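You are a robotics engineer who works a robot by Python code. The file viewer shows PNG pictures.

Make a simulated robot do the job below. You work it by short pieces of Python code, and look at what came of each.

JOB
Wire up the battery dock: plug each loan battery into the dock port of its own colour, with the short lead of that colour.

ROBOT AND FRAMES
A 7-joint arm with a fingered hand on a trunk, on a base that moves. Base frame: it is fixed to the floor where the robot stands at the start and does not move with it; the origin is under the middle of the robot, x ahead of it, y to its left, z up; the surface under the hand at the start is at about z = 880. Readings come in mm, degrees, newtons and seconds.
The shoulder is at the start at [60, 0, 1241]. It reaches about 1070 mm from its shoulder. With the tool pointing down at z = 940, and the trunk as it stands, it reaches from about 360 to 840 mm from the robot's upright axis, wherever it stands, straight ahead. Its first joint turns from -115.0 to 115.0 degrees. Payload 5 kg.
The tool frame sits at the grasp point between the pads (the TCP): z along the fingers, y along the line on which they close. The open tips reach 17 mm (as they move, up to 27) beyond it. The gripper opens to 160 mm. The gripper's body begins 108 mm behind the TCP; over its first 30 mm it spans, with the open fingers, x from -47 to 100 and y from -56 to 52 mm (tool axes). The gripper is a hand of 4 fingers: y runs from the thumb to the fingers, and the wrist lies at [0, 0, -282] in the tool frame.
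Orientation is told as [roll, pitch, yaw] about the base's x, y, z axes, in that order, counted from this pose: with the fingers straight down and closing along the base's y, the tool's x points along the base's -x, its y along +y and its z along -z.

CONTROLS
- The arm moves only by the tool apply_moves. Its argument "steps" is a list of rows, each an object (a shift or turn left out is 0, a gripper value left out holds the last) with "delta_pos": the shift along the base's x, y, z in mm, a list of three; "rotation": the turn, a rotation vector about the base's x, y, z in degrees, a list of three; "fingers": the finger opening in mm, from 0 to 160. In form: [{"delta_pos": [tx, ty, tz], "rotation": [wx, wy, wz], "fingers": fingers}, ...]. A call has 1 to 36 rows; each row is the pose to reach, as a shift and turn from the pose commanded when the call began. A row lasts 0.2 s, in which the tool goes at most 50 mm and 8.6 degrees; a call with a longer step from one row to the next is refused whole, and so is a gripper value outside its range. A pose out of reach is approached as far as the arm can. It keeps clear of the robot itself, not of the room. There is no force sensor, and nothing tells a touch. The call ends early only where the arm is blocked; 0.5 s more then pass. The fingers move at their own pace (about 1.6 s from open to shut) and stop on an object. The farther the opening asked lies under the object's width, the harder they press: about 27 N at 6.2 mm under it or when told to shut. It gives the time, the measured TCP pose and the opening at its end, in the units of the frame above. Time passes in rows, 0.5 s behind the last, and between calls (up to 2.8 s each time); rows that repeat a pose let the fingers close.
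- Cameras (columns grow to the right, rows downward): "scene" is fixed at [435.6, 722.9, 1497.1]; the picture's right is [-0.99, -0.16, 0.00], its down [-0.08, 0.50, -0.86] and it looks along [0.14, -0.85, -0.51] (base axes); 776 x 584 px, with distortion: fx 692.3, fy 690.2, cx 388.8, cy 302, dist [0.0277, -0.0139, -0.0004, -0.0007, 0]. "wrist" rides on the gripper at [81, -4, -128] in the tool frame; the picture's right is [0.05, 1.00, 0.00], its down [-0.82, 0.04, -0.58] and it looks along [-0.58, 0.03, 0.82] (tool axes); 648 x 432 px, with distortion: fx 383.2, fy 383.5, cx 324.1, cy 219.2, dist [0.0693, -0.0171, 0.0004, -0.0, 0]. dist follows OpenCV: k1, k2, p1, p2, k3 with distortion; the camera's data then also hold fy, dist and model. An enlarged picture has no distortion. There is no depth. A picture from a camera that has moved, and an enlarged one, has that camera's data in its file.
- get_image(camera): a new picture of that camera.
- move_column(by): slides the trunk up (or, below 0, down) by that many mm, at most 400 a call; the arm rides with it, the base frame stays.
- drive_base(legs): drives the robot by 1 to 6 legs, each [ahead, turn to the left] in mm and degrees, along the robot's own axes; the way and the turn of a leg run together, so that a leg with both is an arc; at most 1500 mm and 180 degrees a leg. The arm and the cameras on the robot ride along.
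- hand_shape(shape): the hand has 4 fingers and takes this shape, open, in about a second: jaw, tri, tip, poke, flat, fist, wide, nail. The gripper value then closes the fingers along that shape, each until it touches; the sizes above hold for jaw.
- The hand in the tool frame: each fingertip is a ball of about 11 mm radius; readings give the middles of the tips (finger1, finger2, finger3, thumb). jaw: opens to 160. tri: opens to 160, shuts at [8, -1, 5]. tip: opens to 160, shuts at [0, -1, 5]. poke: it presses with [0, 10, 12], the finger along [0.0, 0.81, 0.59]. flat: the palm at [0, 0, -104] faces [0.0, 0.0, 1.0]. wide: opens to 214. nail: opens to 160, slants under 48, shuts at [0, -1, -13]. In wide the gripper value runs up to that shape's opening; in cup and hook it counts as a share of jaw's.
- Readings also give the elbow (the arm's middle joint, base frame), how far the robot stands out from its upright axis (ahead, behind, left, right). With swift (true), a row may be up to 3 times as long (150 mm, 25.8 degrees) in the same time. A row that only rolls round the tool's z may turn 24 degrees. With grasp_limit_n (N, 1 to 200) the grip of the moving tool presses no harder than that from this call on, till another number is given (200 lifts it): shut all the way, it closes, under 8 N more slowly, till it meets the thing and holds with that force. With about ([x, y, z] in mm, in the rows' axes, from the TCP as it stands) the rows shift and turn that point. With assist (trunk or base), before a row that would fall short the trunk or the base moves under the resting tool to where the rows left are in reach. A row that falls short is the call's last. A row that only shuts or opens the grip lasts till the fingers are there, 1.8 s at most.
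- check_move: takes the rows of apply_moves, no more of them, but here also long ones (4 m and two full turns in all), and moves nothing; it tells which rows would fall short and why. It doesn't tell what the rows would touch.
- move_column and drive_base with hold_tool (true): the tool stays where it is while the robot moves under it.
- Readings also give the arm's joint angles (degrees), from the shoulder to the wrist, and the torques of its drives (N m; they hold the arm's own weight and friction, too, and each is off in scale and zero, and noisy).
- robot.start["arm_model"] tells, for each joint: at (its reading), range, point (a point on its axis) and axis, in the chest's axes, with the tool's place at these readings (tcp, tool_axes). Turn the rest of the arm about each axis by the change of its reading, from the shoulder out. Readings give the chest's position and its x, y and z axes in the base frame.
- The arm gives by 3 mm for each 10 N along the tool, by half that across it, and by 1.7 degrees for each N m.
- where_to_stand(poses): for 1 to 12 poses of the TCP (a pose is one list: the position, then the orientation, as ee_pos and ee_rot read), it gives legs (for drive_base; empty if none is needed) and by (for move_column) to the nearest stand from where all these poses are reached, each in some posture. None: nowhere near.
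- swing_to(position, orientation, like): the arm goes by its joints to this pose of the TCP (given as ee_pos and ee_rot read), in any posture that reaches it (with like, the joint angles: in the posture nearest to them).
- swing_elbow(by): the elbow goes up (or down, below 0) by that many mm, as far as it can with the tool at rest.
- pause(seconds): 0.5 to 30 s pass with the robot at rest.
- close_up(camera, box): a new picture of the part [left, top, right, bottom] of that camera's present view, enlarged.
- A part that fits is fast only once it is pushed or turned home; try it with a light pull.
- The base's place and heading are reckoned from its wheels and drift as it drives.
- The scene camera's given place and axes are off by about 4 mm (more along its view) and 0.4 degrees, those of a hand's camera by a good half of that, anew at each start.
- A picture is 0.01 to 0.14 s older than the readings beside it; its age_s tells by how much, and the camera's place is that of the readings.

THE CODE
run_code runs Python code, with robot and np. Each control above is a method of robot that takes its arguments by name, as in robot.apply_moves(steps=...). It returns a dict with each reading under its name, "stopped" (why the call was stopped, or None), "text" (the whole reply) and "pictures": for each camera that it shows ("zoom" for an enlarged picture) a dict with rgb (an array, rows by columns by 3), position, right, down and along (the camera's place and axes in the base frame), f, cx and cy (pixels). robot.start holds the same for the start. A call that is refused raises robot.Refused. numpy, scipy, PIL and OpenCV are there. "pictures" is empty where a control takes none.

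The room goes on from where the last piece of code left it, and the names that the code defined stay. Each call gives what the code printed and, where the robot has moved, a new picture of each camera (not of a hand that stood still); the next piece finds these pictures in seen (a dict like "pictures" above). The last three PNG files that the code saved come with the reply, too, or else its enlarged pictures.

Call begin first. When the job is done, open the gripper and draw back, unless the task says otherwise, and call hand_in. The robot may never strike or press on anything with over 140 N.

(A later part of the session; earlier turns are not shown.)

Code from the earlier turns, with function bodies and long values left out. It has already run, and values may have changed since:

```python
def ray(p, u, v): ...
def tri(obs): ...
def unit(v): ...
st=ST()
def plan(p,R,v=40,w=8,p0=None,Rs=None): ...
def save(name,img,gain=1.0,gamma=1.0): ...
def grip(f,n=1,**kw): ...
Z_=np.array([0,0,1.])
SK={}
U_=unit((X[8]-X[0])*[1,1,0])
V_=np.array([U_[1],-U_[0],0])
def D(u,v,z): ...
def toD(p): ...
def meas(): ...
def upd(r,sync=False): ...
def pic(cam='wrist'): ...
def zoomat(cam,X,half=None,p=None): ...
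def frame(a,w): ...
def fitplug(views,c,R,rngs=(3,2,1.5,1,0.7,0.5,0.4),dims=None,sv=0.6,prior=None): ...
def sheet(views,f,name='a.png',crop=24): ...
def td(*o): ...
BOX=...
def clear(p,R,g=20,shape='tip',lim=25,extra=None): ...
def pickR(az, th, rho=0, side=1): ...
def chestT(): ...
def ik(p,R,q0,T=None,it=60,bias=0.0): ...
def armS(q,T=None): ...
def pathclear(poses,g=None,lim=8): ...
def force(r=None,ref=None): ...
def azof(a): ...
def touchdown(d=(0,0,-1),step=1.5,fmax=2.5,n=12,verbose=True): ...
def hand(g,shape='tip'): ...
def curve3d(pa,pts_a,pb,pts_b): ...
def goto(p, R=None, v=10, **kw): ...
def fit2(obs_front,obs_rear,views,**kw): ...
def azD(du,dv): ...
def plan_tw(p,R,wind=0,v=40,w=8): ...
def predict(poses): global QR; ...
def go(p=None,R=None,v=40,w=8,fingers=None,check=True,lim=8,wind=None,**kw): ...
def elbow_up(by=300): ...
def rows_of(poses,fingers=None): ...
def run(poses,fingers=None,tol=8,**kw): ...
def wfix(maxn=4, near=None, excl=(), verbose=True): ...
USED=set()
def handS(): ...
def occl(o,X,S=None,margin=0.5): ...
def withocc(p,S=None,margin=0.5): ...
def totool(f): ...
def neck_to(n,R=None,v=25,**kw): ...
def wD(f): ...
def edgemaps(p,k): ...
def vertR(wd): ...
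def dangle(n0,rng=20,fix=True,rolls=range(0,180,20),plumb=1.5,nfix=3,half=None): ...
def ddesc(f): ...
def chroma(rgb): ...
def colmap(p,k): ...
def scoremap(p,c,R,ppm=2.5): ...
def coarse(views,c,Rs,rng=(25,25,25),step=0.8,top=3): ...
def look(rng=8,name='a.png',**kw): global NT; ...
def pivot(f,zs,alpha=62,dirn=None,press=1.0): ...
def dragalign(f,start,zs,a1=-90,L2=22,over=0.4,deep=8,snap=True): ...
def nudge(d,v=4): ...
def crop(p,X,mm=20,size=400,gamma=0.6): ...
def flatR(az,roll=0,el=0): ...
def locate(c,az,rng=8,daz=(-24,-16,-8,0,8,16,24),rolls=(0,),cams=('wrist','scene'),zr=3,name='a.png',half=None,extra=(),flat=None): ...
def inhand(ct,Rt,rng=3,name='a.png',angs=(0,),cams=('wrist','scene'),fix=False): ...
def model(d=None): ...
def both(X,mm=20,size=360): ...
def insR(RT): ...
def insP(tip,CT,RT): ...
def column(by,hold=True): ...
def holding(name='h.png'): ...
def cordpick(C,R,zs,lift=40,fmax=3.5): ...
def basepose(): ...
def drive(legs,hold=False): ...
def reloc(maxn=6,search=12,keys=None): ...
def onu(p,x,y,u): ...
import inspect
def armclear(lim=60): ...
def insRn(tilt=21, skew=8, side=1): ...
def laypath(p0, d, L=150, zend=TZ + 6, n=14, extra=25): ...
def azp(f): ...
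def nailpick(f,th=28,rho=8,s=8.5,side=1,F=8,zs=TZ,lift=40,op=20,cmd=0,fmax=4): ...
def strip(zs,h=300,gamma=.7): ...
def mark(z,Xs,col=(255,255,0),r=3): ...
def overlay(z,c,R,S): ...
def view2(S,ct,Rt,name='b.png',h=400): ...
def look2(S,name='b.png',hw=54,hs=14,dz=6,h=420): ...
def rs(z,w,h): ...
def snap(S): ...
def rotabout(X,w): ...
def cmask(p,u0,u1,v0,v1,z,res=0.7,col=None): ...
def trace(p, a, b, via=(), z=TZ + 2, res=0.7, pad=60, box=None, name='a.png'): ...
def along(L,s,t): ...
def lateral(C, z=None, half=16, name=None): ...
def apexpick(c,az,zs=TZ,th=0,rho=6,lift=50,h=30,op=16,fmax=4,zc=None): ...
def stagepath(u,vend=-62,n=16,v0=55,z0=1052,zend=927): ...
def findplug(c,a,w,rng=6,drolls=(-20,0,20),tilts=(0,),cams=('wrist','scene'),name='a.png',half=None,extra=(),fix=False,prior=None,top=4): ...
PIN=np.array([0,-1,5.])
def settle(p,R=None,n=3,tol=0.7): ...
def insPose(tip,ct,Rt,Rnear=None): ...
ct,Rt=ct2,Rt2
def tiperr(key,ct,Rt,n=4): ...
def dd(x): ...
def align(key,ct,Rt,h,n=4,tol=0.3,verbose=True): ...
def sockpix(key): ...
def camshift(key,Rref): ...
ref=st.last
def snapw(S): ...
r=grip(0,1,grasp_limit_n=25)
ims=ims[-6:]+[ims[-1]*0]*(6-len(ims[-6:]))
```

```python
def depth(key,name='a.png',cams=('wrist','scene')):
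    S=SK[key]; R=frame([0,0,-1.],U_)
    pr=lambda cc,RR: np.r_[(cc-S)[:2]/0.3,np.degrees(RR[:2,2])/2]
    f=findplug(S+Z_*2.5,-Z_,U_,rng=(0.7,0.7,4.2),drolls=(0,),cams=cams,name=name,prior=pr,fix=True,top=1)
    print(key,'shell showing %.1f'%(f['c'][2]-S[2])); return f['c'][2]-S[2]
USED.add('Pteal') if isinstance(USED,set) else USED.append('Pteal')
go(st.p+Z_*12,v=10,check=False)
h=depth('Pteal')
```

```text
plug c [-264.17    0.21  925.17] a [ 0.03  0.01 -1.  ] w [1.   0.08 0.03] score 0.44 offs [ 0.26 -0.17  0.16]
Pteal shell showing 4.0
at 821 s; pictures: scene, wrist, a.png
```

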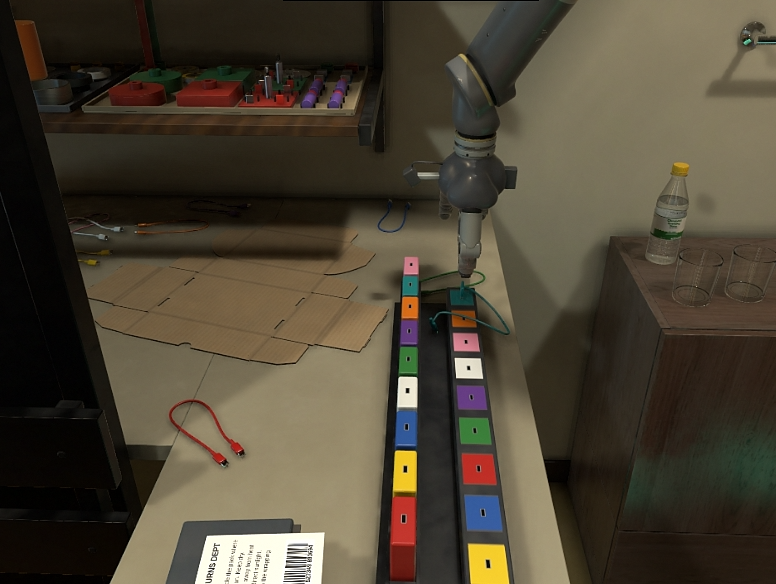

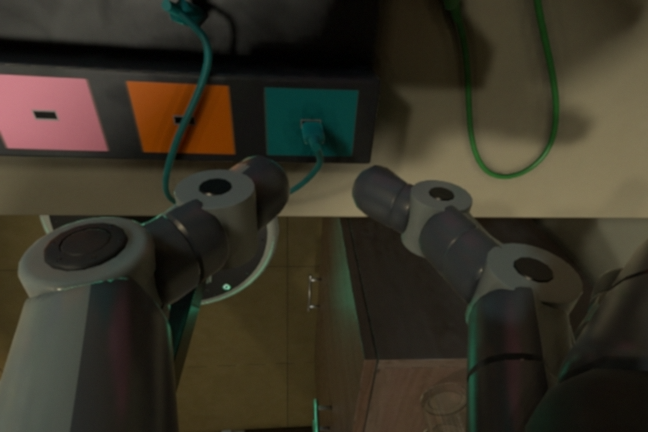

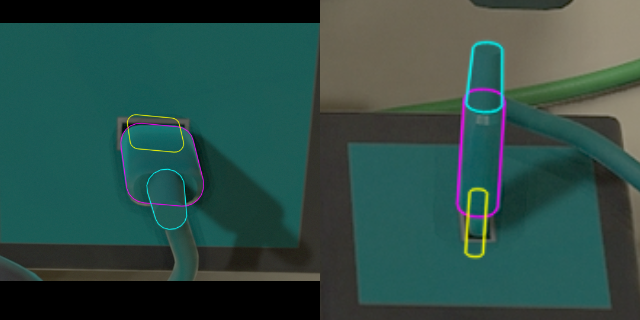

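```python
def pushhome(key,h,R=None,above=7,Fmax=22,n=12,F=20,verbose=True):
    R=st.R if R is None else R; G=SK[key]+Z_*(h+16.5+above); p=G-R@PIN
    if st.last['finger_gap']<14: grip(18,1)
    goto(p+Z_*12,R,v=10,check=False); x,k=wfix(3,verbose=False); settle(p-x[:3]*[1,1,0],n=2)
    r=grip(0,2,grasp_limit_n=F); ref=st.last; z0=meas()[0][2]; log=[('gap',r['finger_gap'])]
    for i in range(n):
        run([(st.p-1.5*Z_,st.R)]); Fz=force(ref=ref)[2]; log.append((round(z0-meas()[0][2],1),round(float(Fz),1),st.last['finger_gap']))
        if Fz>Fmax: break
    if verbose: print(log)
    st.zz=zoomat('wrist',SK[key],50)
    run([(st.p+Z_*max(0,meas()[0][2]-st.p[2]-1),st.R)]); grip(18,1); run(plan(st.p+Z_*45,st.R,v=15))
pushhome('Pteal',4.0,pickR(7,0,0))
save('b.png',st.zz['rgb'],gamma=.6)
h=depth('Pteal')
```

```text
!! stopped None err 8.622244604769223 0.2404012559658318
clock: 830.1
ee_pos: [483.8, -276.2, 949.1]
ee_rot: [-0.1, 0.2, -172.9]
finger_gap: 0.0
shape: tip
fingertips: [[29.9, 93.8, 4.3], [0.8, 6.8, 5.0], [-29.6, 95.1, 4.3], [0.3, -8.9, 2.2]]
joint angles: [5.2, 61.3, -32.5, 88.6, 30.6, 50.5, 12.7]
joint torques: [2.64, -15.96, -4.4, -1.61, -0.29, -1.02, -0.02]
elbow: [299.4, -48.4, 1495.1]
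joints allow a turn about the tool's z of: [190.0, -240.0]
trunk travel left (down, up): [-950.0, 40.0]
robot x, y, heading: [-112.2, 0.4, 0.1]
stands out: [700.0, 302.0, 345.0, 391.0]
chest position: [-112.7, 1.0, 1340.1]
chest axes: [[1.0, 0.0039, 0.0013], [-0.0039, 1.0, -0.001], [-0.0013, 0.001, 1.0]]
Traceback (most recent call last):
  File "code143", line 12, in <module>
    pushhome('Pteal',4.0,pickR(7,0,0))
    ~~~~~~~~^^^^^^^^^^^^^^^^^^^^^^^^^^
  File "code143", line 7, in pushhome
    run([(st.p-1.5*Z_,st.R)]); Fz=force(ref=ref)[2]; log.append((round(z0-meas()[0][2],1),round(float(Fz),1),st.last['finger_gap']))
    ~~~^^^^^^^^^^^^^^^^^^^^^^
  File "code49", line 27, in run
    upd(r,True); raise RuntimeError('move fell short')
                 ^^^^^^^^^^^^^^^^^^^^^^^^^^^^^^^^^^^^^
RuntimeError: move fell short
at 830 s; pictures: scene, wrist, 1388_zoom.png, 1389_zoom.png, 1390_zoom.png
```

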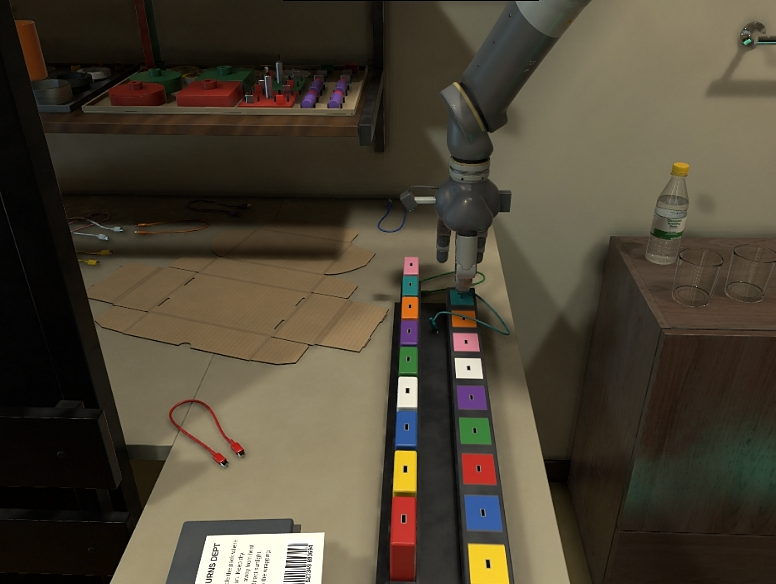

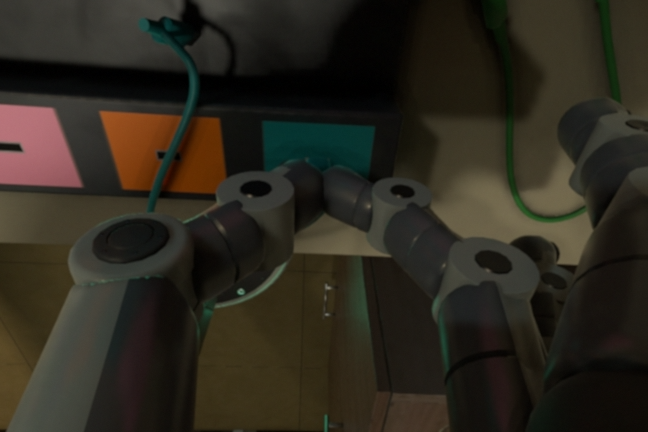

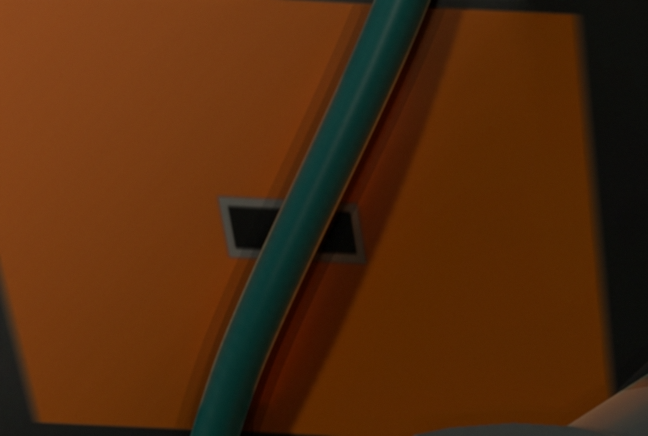

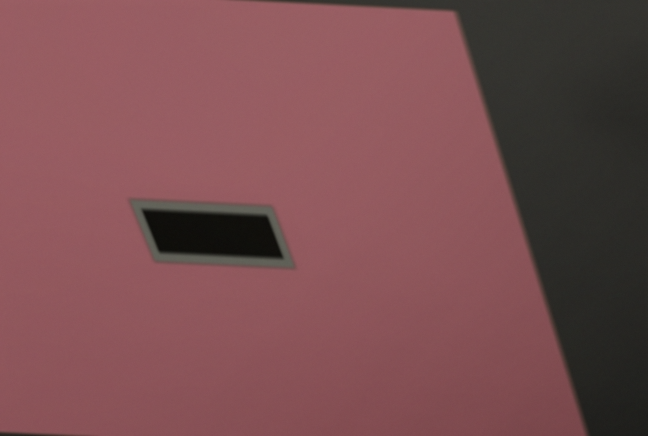

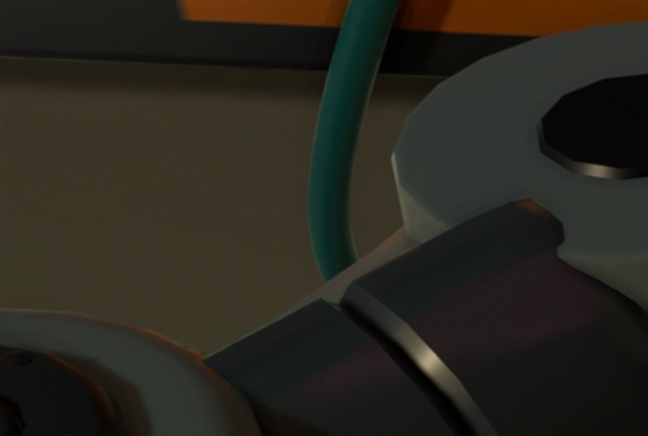

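```python
run([(st.p+Z_*8,st.R)],tol=20); grip(18,1); run(plan(st.p+Z_*50,st.R,v=15),tol=20); st.p=meas()[0]; st.R=pickR(7,0,0)
h=depth('Pteal')
```

```text
plug c [-264.05    0.31  921.6 ] a [-0.01  0.02 -1.  ] w [ 1.   -0.01 -0.01] score 0.46 offs [ 0.31 -0.01  0.02]
Pteal shell showing 0.4
at 833 s; pictures: scene, wrist, a.png
```

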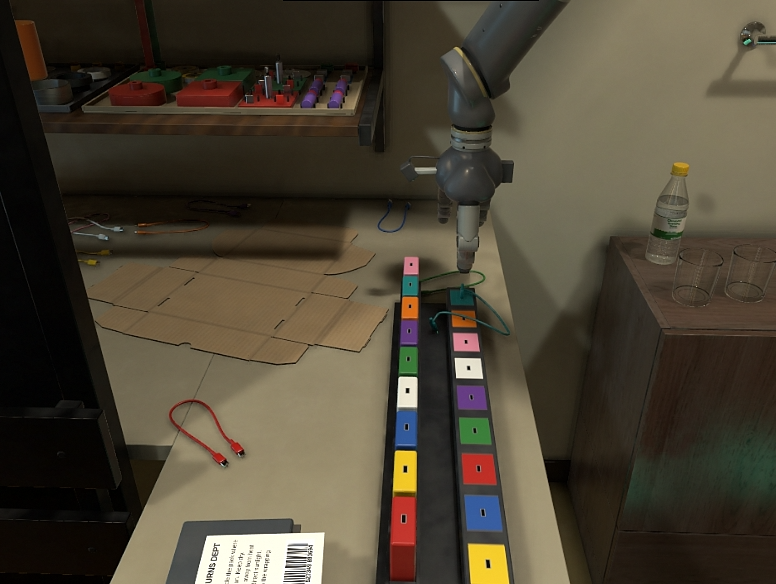

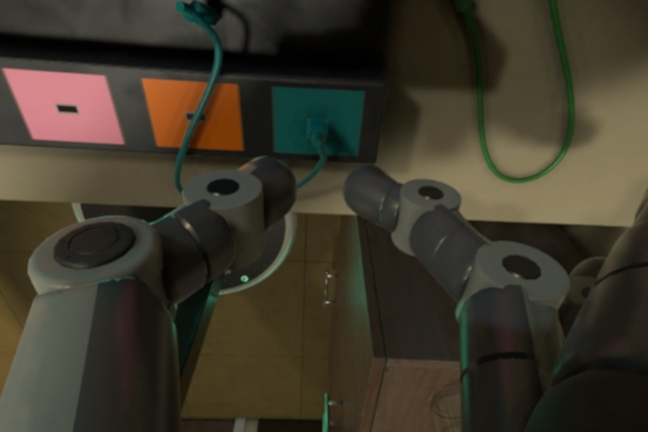

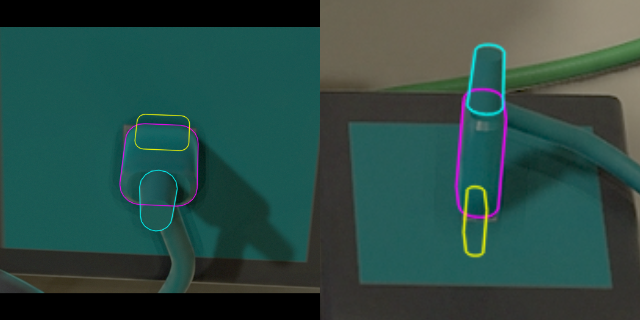

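```python
L,s=trace(pic('wrist'),(-203,25),(-200,-28),z=923.2,pad=25,res=0.3,name=None); c,d=along(L,s,25); print(c,d,azD(*d))
go(D(-230,-10,1030),v=25)
go(D(-205,0,1030),pickR(187,0,5),v=25,w=8)
apexpick(c,azD(*d)%360,zs=921.2,rho=5,lift=30,h=25)
```

```text
[-202.05    6.63] [ 0.52 -0.86] 156.0246353872749
Traceback (most recent call last):
  File "code145", line 4, in <module>
    apexpick(c,azD(*d)%360,zs=921.2,rho=5,lift=30,h=25)
    ~~~~~~~~^^^^^^^^^^^^^^^^^^^^^^^^^^^^^^^^^^^^^^^^^^^
  File "code124", line 4, in apexpick
    go(C-R[:,2]*(h+25),R,v=30,w=7,fingers=op+6); go(C-R[:,2]*h,R,v=15,check=False); grip(op,1)
    ~~^^^^^^^^^^^^^^^^^^^^^^^^^^^^^^^^^^^^^^^^^
  File "code47", line 25, in go
    if wc: raise RuntimeError(f'path not clear: {wc}')
           ^^^^^^^^^^^^^^^^^^^^^^^^^^^^^^^^^^^^^^^^^^^
RuntimeError: path not clear: {('outer', 'bats'): 6.6}
at 840 s; pictures: scene, wrist
```

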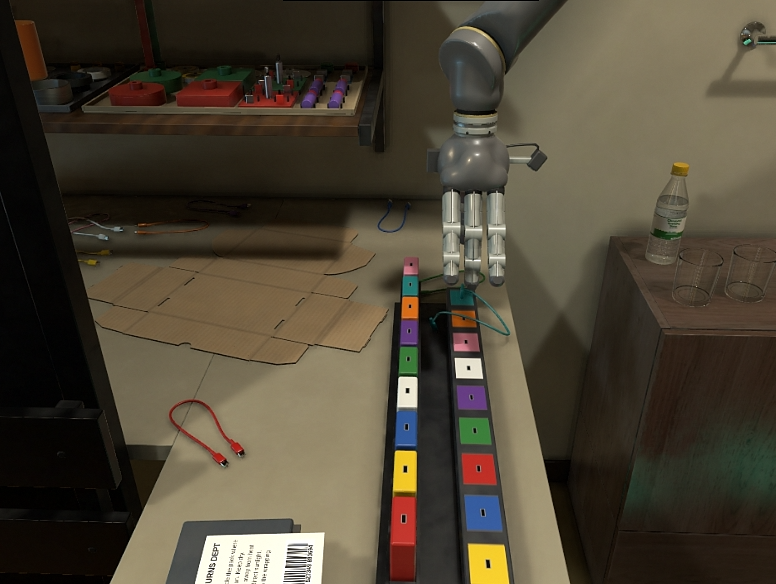

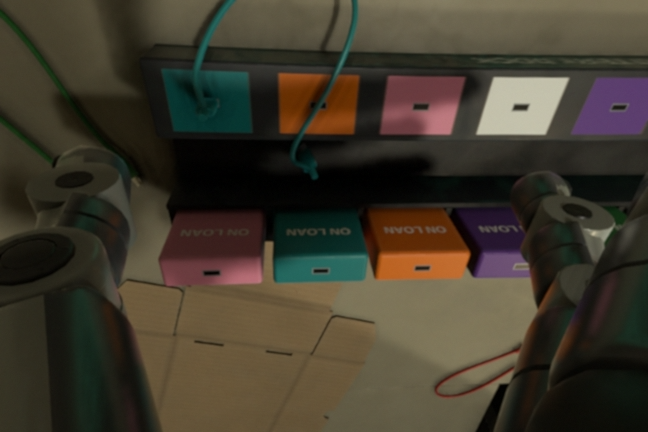

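```python
def seat(key):
    u,v,z=toD(SK[key]); BOX['pl'+key]=[(u-5.5,u+5.5),(v-3,v+3),(z,z+19)]
    if key not in USED: (USED.add(key) if isinstance(USED,set) else USED.append(key))
seat('Pteal')
c,d=along(L,s,38); print(c,azD(*d)); Rk=pickR(178,0,4)
print(clear(D(c[0],c[1],920),Rk,14,'nail',12))
apexpick(c,178,zs=921.2,rho=4,lift=30,h=25,op=14)
```

```text
[-195.55   -4.58] 158.75868741627394
[(-0.6, 'thumb', 'dock'), (2.0, 'finger', 'dock'), (3.1, 'thumb', 'plPteal'), (9.7, 'outer', 'dock')]
lateral [[3.4, 0.7], [0.8, 0.6], [-1.6, 0.7]]
touch True [-2.11 -0.55  0.41]
0.0 [[30.1, 119.9, -10.9], [-0.2, 6.8, -11.4], [-30.4, 118.8, -9.1], [-0.4, -11.6, -12.6]]
cord above tips 1.0
at 850 s; pictures: scene, wrist, l.png, h.png
```

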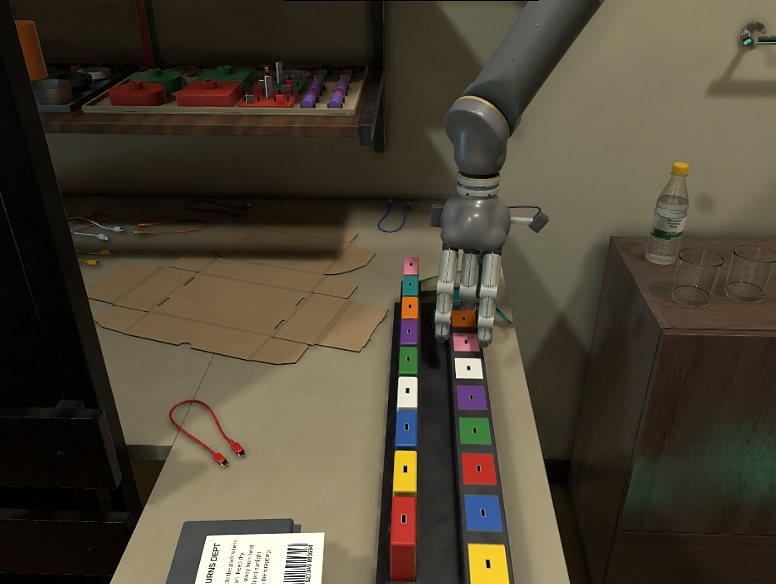

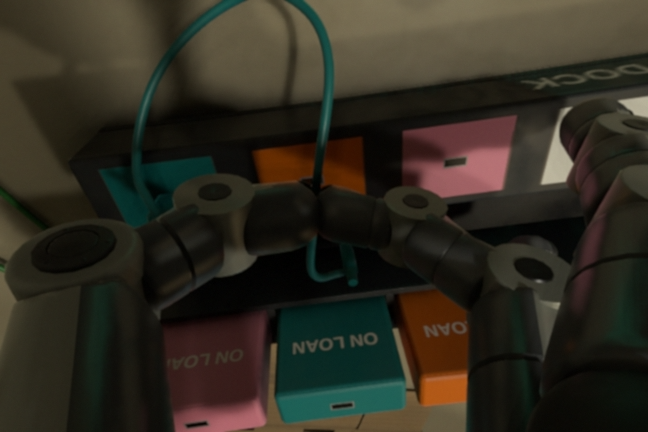

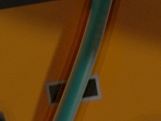

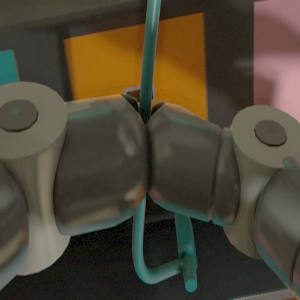

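```python
go(D(-195,-10,1005),v=15)
go(D(-200,-165,985),pickR(195,0,4),v=20)
go(D(-225,-170,870),v=15)
z1=zoomat('scene',D(-240,-110,860),70)
grip(24,2)
go(D(-225,-200,930),pickR(187,-25,0),v=15)
z2=zoomat('scene',D(-240,-110,860),70)
save('a.png',strip([z1,z2],400),gamma=.6)
```

```text
at 862 s; pictures: scene, wrist, a.png
```

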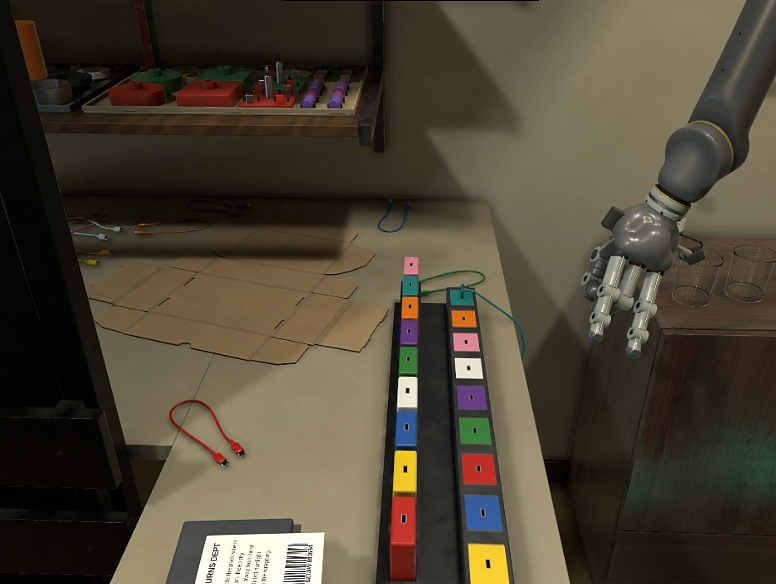

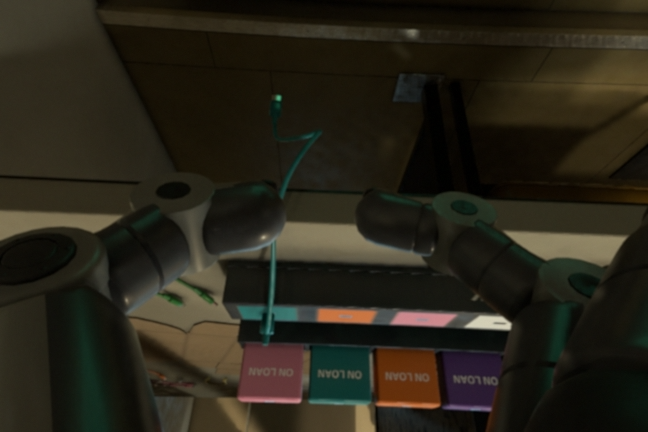

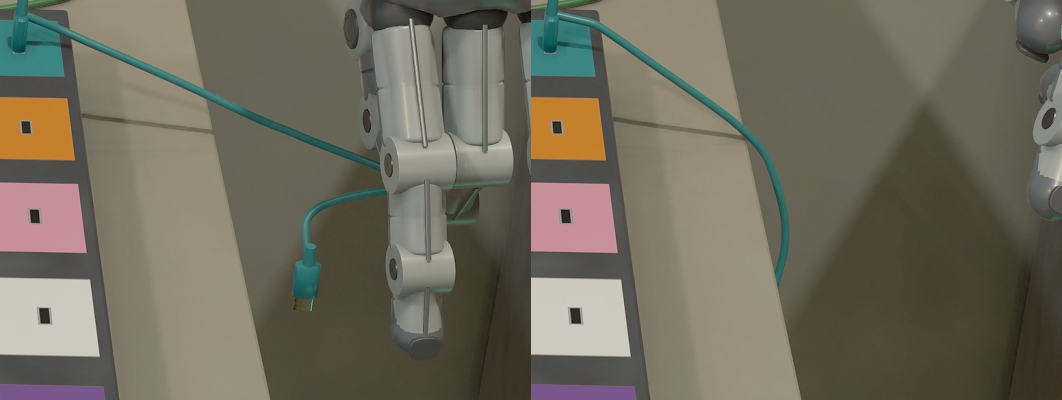

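```python
pw=pic('wrist'); o,d=pw['position'],ray(pw,277,112) if len(inspect.signature(ray).parameters)==3 else ray(pw,(277,112))
print(d)
```

```text
(array([ 154.98, -279.94, 1014.53]), array([ 0.71, -0.02, -0.7 ]))
at 862 s; pictures: none, as the robot has not moved
```

```python
o,d=ray(pw,277,112); t=(-97-toD(o)[1])/(d@V_); X0=o+d*t; print(toD(X0))
zA=withocc(zoomat('wrist',X0))
upd(robot.hand_shape(shape='tip'))
go(X0-V_*55+Z_*45+U_*15,pickR(187,-30,0),v=25,fingers=30); armclear()
save('a.png',strip([zA,zoomat('wrist',X0,110)],400),gamma=.5)
```

```text
[-262.57  -97.    784.09]
clear [(30.4, 'outer', 'table'), (51.2, 'thumb', 'table'), (52.9, 'finger', 'table')] elbow [-294.03 -431.14 1440.9 ]
at 865 s; pictures: scene, wrist, a.png
```

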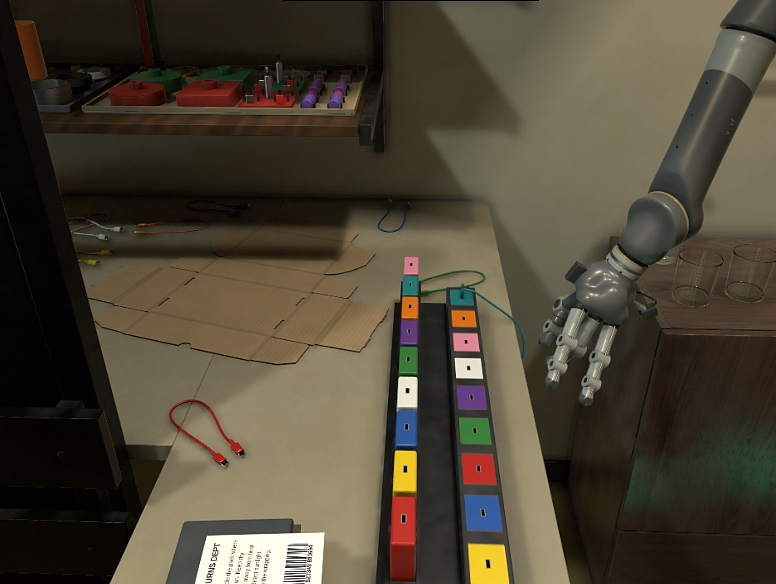

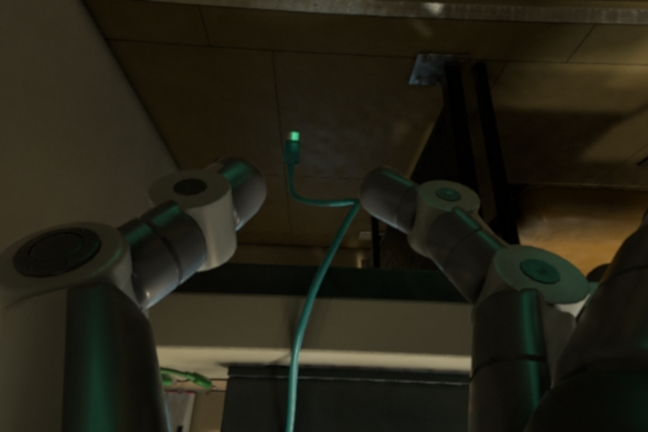

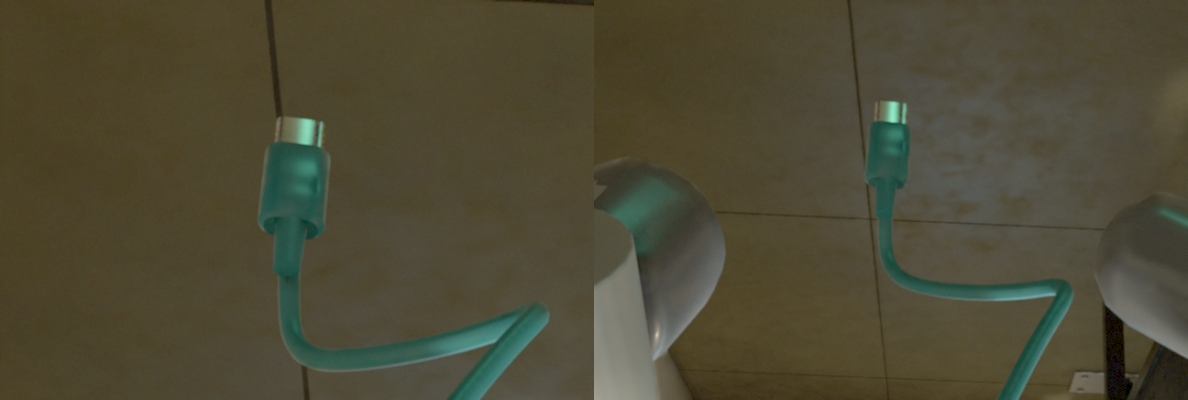

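```python
pw2=pic('wrist'); X,e=tri([(pw,276.5,114),(pw2,292,152)]); print(toD(X),e)
Xk,e=tri([(pw,319,133),(pw2,357,203)]); print('bend',toD(Xk),e)
Xk,e=tri([(pw,278,139),(pw2,295,196)]); print('bend2',toD(Xk),e)
zA['sv']=0.8
f=findplug(X-Z_*8,-Z_,U_,rng=7,drolls=(-45,-20,0,20,45),cams=('wrist',),extra=[zA])
```

```text
[-270.65  -38.99  728.42] [1.12, 1.12]
bend [-226.83  -90.26  797.58] [1.01, 1.01]
bend2 [-264.7   -54.8   775.22] [0.64, 0.64]
plug c [-271.16  -46.72  724.47] a [-0.03  0.2  -0.98] w [ 0.99  0.11 -0.01] score 0.40 offs [-0.03  0.5  -0.  ]
at 865 s; pictures: a.png
```

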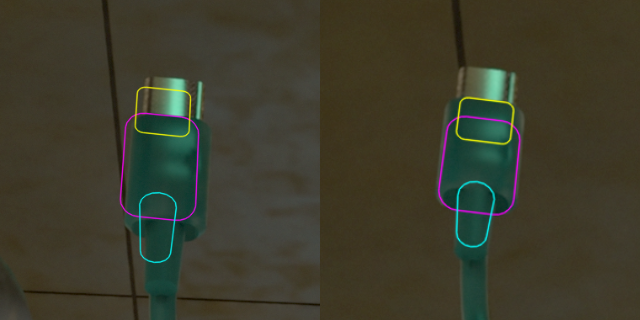

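```python
go(D(-225,-140,775),pickR(187,-45,0),v=20); zB=withocc(zoomat('wrist',X,80)); pB=pic('wrist')
go(D(-285,-125,765),pickR(187,-45,0),v=20); armclear(); zC=withocc(zoomat('wrist',X,80)); pC=pic('wrist')
save('a.png',strip([zB,zC],400),gamma=.5)
```

```text
clear [(40.9, 'outer', 'table')] elbow [-306.61 -545.86 1293.  ]
at 867 s; pictures: scene, wrist, a.png
```

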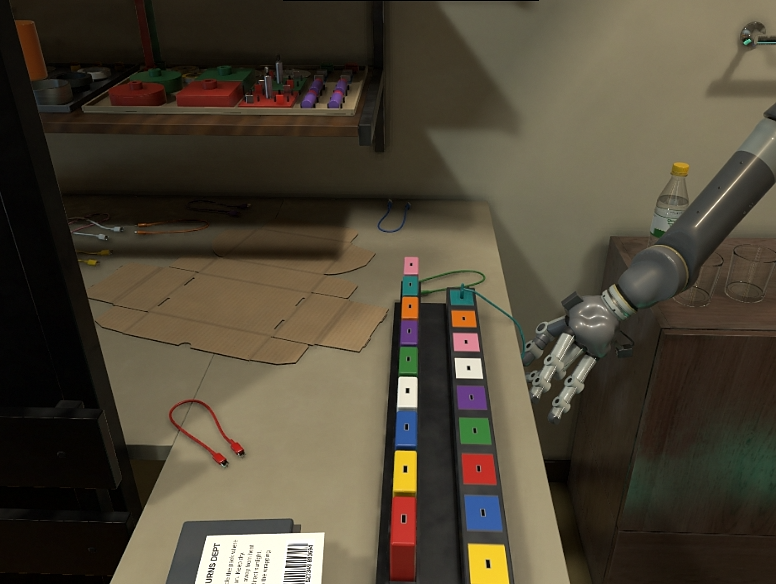

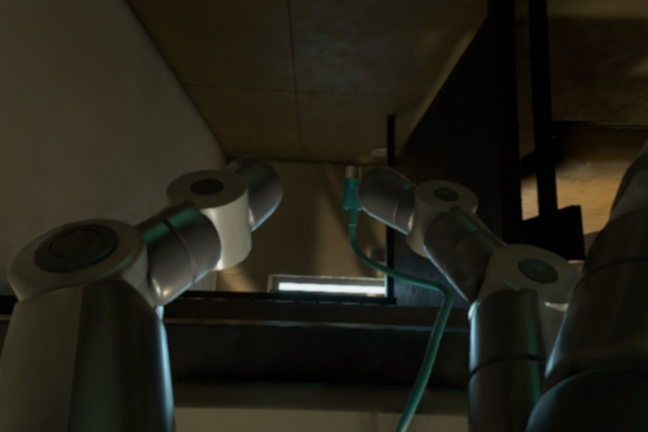

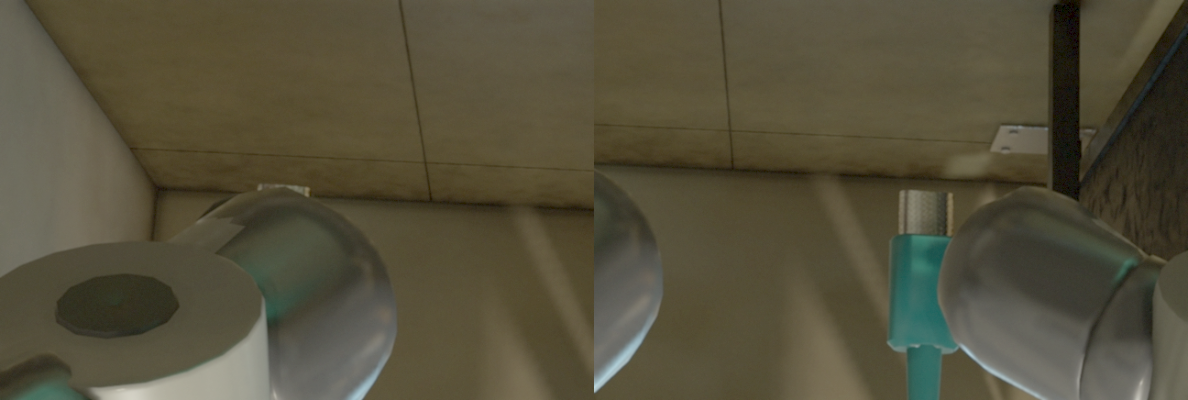

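```python
BOX['apron']=[(-790,406),(-72,-30),(808,851)]
X,e=tri([(pw,276.5,114),(pw2,292,152),(pC,352,195)]); print(toD(X),e)
zD=st.V[0]
f=findplug(X-Z_*8,-Z_,U_,rng=4,drolls=(-45,-20,0,20,45),cams=('wrist',),extra=[zD,zA],half=80)
```

```text
[-267.79  -61.58  747.72] [2.57, 3.2, 1.03]
plug c [-267.82  -63.62  738.07] a [-0.01 -0.02 -1.  ] w [ 1.    0.08 -0.01] score 0.65 offs [0.28 1.04 1.52]
at 867 s; pictures: a.png
```

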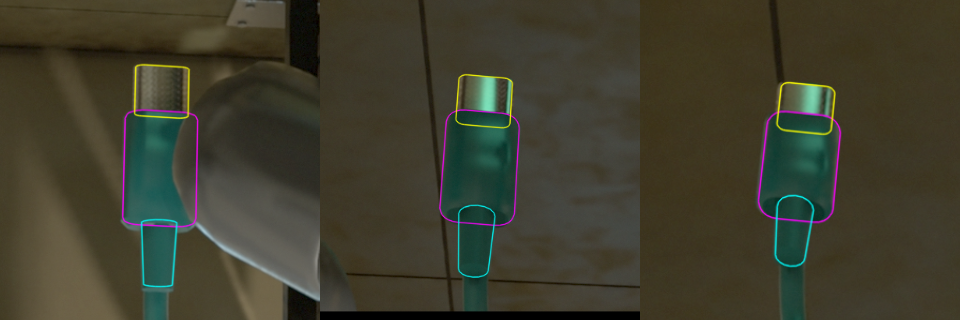

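```python
def refit(f,keep=2,half=60,name='a.png',prior=None,sv=0.8,cams=('wrist',)):
    V=[withocc(zoomat(cam,f['c']-7*f['R'][:,2],half if cam=='wrist' else None)) for cam in cams]; V[0]['sv']=sv
    cs=coarse(V[:1] if len(cams)==1 else V,f['c'],[f['R']],(3,3,3),step=0.5,top=1)
    V=V+[q for q in st.V if q['cam']=='wrist'][:keep]
    g=fitplug(V,f['c'],f['R'],rngs=(3,2,1.5,1,.7,.5,.4),prior=prior); st.V=V; st.f=g
    print('refit c',toD(g['c']),'as seen now',toD(g['c']+g['offs'][0]),'a',dd(g['R'][:,2]),'w',dd(g['R'][:,0]),'score %.2f'%g['score'])
    if name: sheet(V,g,name)
    return g
plumb=lambda cc,RR: np.degrees(RR[:2,2])/1.0
Rk=pickR(183,-45,0); G=f['c']+Z_*13; p=G-Rk@PIN
print(clear(p,Rk,26,'tip',20))
go(p-V_*28,Rk,v=12,fingers=28,check=False); f=refit(f,prior=plumb,name=None)
go(p-V_*12,Rk,v=8,check=False); f=refit(f,prior=plumb)
```

```text
[(-12.0, 'outer', 'apron'), (2.7, 'outer', 'table'), (18.8, 'finger', 'apron'), (19.5, 'body', 'table')]
refit c [-267.47  -67.72  740.43] as seen now [-267.08  -67.6   740.87] a [-0.01  0.01 -1.  ] w [ 1.    0.08 -0.01] score 0.72
refit c [-266.99  -68.93  741.32] as seen now [-265.9   -68.98  741.23] a [-0.01  0.02 -1.  ] w [ 1.    0.1  -0.01] score 0.78
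at 869 s; pictures: scene, wrist, a.png
```

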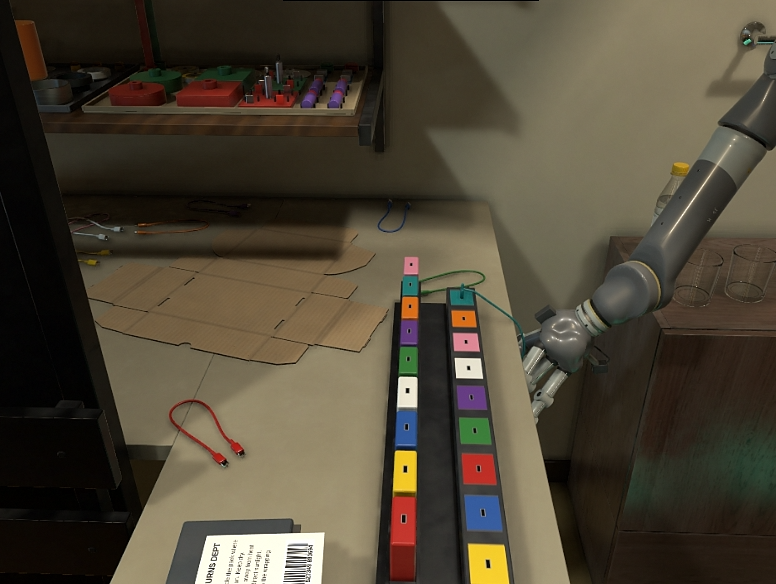

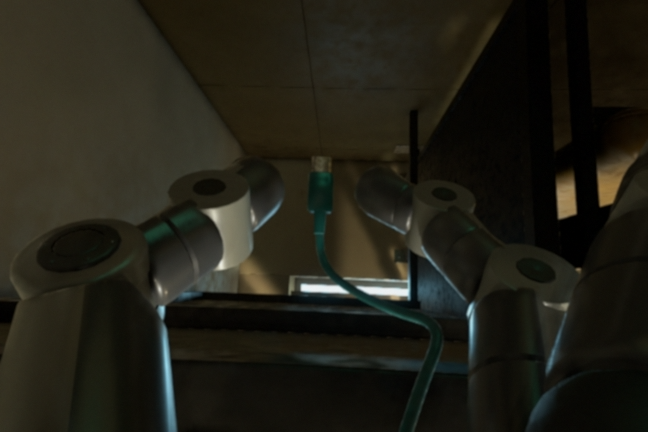

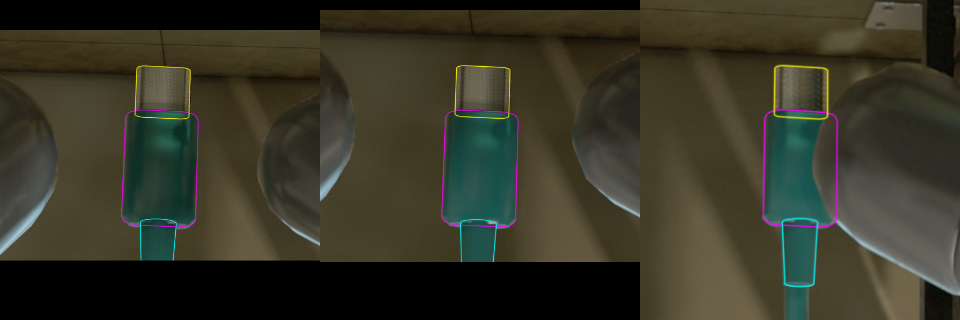

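```python
pE=pic('wrist')
def vz(p,x,y):
    o,d=ray(p,x,y); o=toD(o); return o[1],o[2],d@V_,d[2]
save('a.png',np.hstack([q['rgb'][230:432,150:500] for q in (pw2,pC,pE)]),gamma=.4)
for nm,q,y in (('pw2',pw2,268),('pC',pC,322),('pE',pE,360),('pE',pE,337)):
    v0,z0,dv,dz=vz(q,260,y); print(nm,y,[(v,round(z0+(v-v0)/dv*dz)) for v in (-90,-70,-50,-30,0)])
```

```text
pw2 268 [(-90, 838), (-70, 832), (-50, 826), (-30, 819), (0, 810)]
pC 322 [(-90, 818), (-70, 819), (-50, 821), (-30, 823), (0, 826)]
pE 360 [(-90, 814), (-70, 818), (-50, 822), (-30, 825), (0, 831)]
pE 337 [(-90, 807), (-70, 809), (-50, 812), (-30, 815), (0, 818)]
at 869 s; pictures: a.png
```

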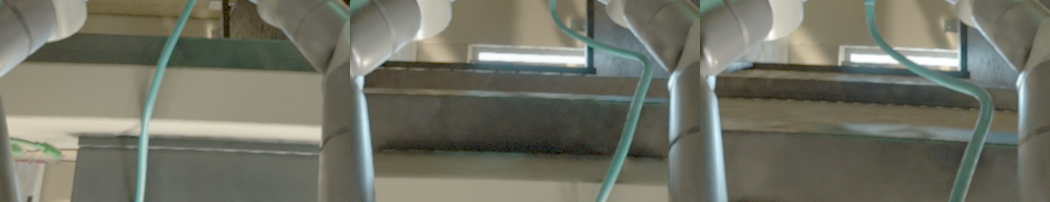

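```python
BOX['apron']=[(-790,406),(-45,-15),(820,851)]
def padclose(f,Rk,s=13,F=7,n=2,prior=None,cams=('wrist',),tol=0.9):
    for i in range(n+1):
        pm,Rm=meas(); G=f['c']+f['offs'][0]-s*f['R'][:,2]; e=G-(pm+Rm@PIN); et=Rm.T@e
        print('  pinch error (tool)',et)
        if i and abs(et[0])<tol and abs(et[2])<1.3*tol and abs(et[1])<2.5 or i==n: break
        run(plan(st.p+e,Rk,v=5)); f=refit(f,prior=prior,name=None,cams=cams)
    r=grip(0,2,grasp_limit_n=F); print('gap',r['finger_gap'],r['fingertips'])
    ct=Rm.T@(f['c']+f['offs'][0]-pm); Rt=Rm.T@f['R']; ct[1]=-1.2
    return ct,Rt
print(clear(f['c']+Z_*13-Rk@PIN,Rk,26,'tip',20))
ct,Rt=padclose(f,Rk,prior=plumb)
ct,Rt=inhand(ct,Rt,rng=2,angs=(-10,0,10),cams=('wrist',))
```

```text
[(3.9, 'outer', 'table'), (16.1, 'outer', 'apron')]
  pinch error (tool) [-7.49  2.08  0.59]
refit c [-266.69  -68.    741.46] as seen now [-267.09  -67.53  742.31] a [-0.01  0.02 -1.  ] w [ 0.99  0.11 -0.01] score 0.76
  pinch error (tool) [-2.1  -2.68  2.36]
refit c [-267.1   -65.72  740.83] as seen now [-268.09  -66.61  741.03] a [-0.01  0.01 -1.  ] w [ 0.99  0.11 -0.01] score 0.72
  pinch error (tool) [ 0.39 -1.17  2.93]
gap 8.1 [[29.7, 108.3, -1.5], [-0.4, 11.2, 5.5], [-30.1, 106.7, -1.7], [-0.3, -14.7, 3.0]]
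in hand c [ 8.76 -3.09 16.95] a [0.7  0.03 0.71] from z 44.6 skew 1.6 w [-0.04  1.    0.  ] score 0.27 offs [ 0.02  0.   -0.01]
at 873 s; pictures: scene, wrist, a.png
```

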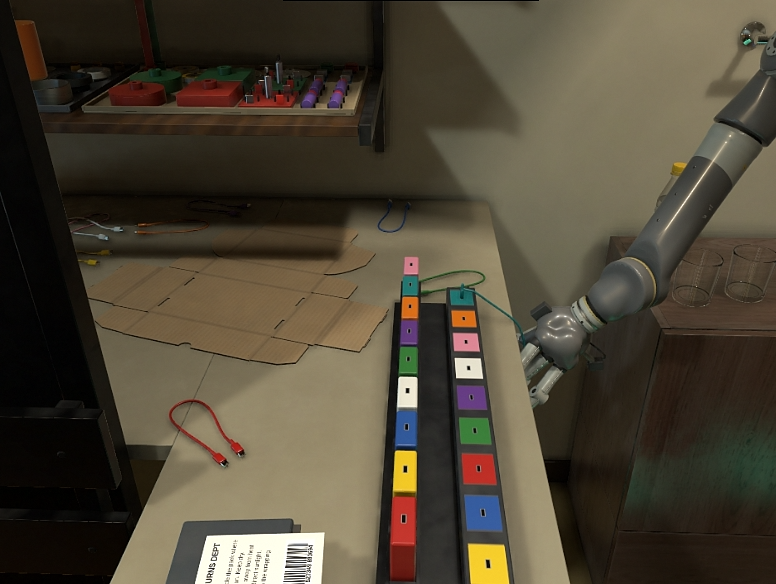

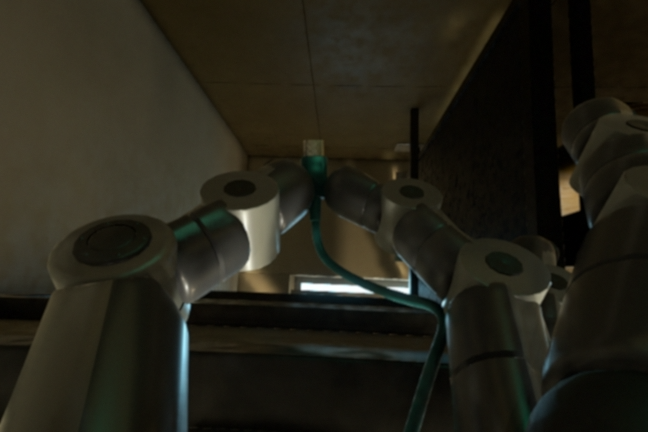

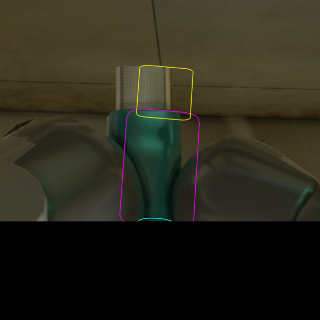

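```python
go(D(-262,-150,765),v=12,check=False); print(st.last['finger_gap'])
go(D(-240,-165,900),v=20); go(D(-215,-90,1010),v=20); go(D(-198,20,1040),v=20); print(st.last['finger_gap'])
Rt=frame(unit([.707,-.05,.707]),[0,1,0]); ct,Rt=inhand(np.array([9.,-3.5,16]),Rt,rng=3.5,angs=(-10,0,10),fix=True)
```

```text
8.0
8.0
in hand c [ 8.99 -3.38 14.8 ] a [ 0.76 -0.09  0.64] from z 49.7 skew -5.2 w [0.03 0.99 0.1 ] score 0.58 offs [-0.05 -0.02  0.04]
at 891 s; pictures: scene, wrist, a.png
```

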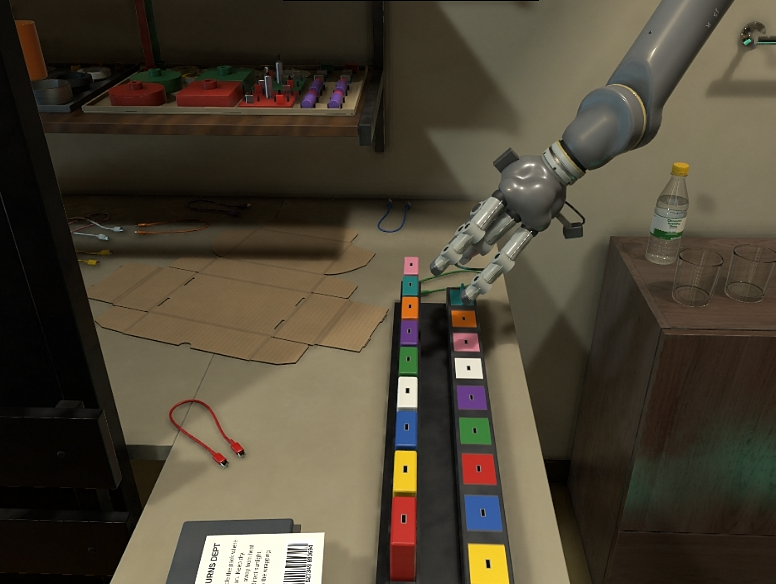

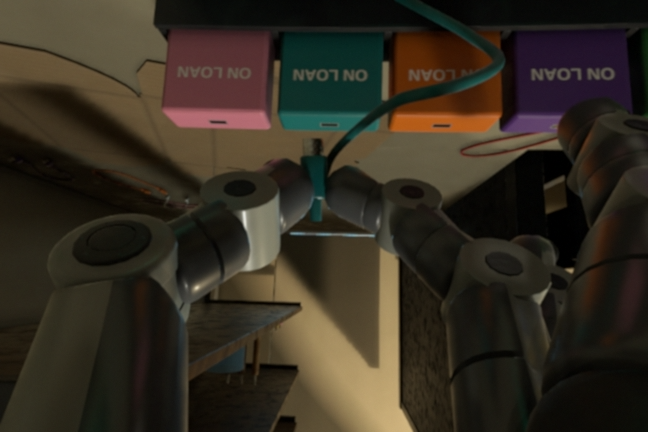

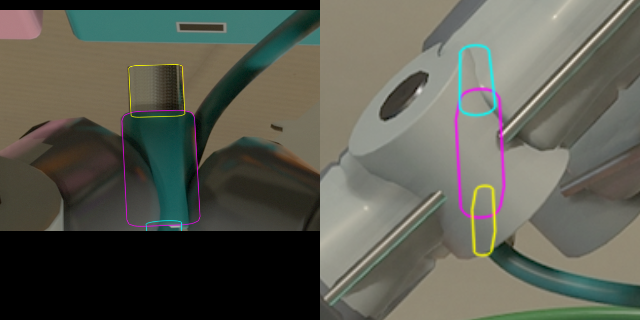

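```python
go(D(-198,70,1035),pickR(215,-45,0),v=12)
ct,Rt=inhand(ct,Rt,rng=2.5,angs=(-6,0,6),fix=True)
```

```text
in hand c [12.04 -5.36 10.04] a [ 0.88 -0.07  0.47] from z 61.7 skew -3.9 w [0.04 1.   0.07] score 0.64 offs [-0.   -0.02  0.04]
at 901 s; pictures: scene, wrist, a.png
```

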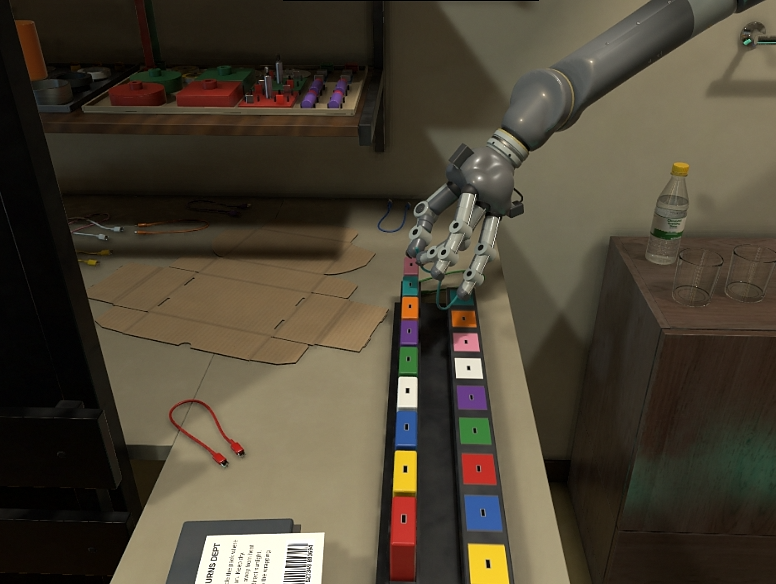

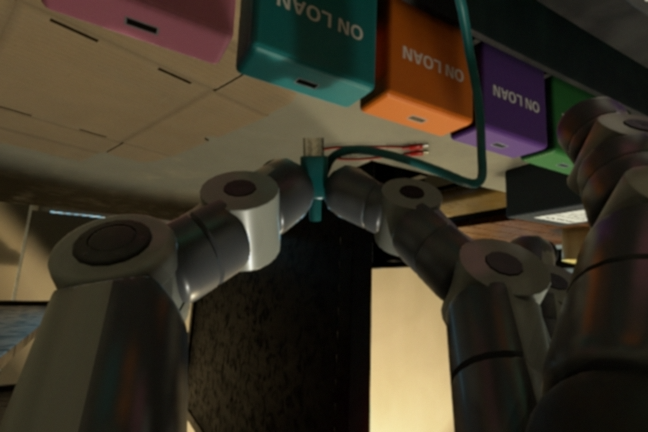

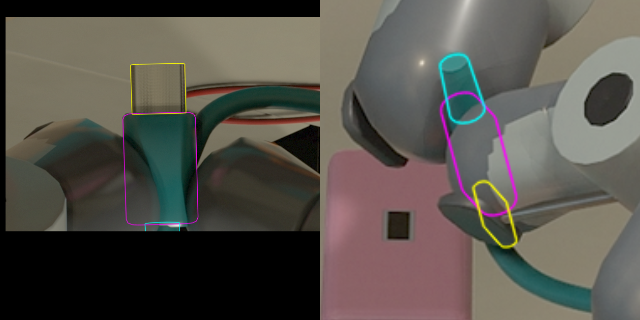

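```python
go(D(-198,50,1050),pickR(135,-25,0),v=12)
ct,Rt=inhand(np.array([10.5,-3.8,13]),frame(unit([.8,-.08,.58]),[0,1,0]),rng=3,angs=(-10,0,10),fix=True)
```

```text
in hand c [12.01 -4.59 12.63] a [ 0.93 -0.03  0.36] from z 68.7 skew -1.8 w [-0.06  0.97  0.23] score 0.59 offs [-0.03  0.04 -0.08]
at 911 s; pictures: scene, wrist, a.png
```

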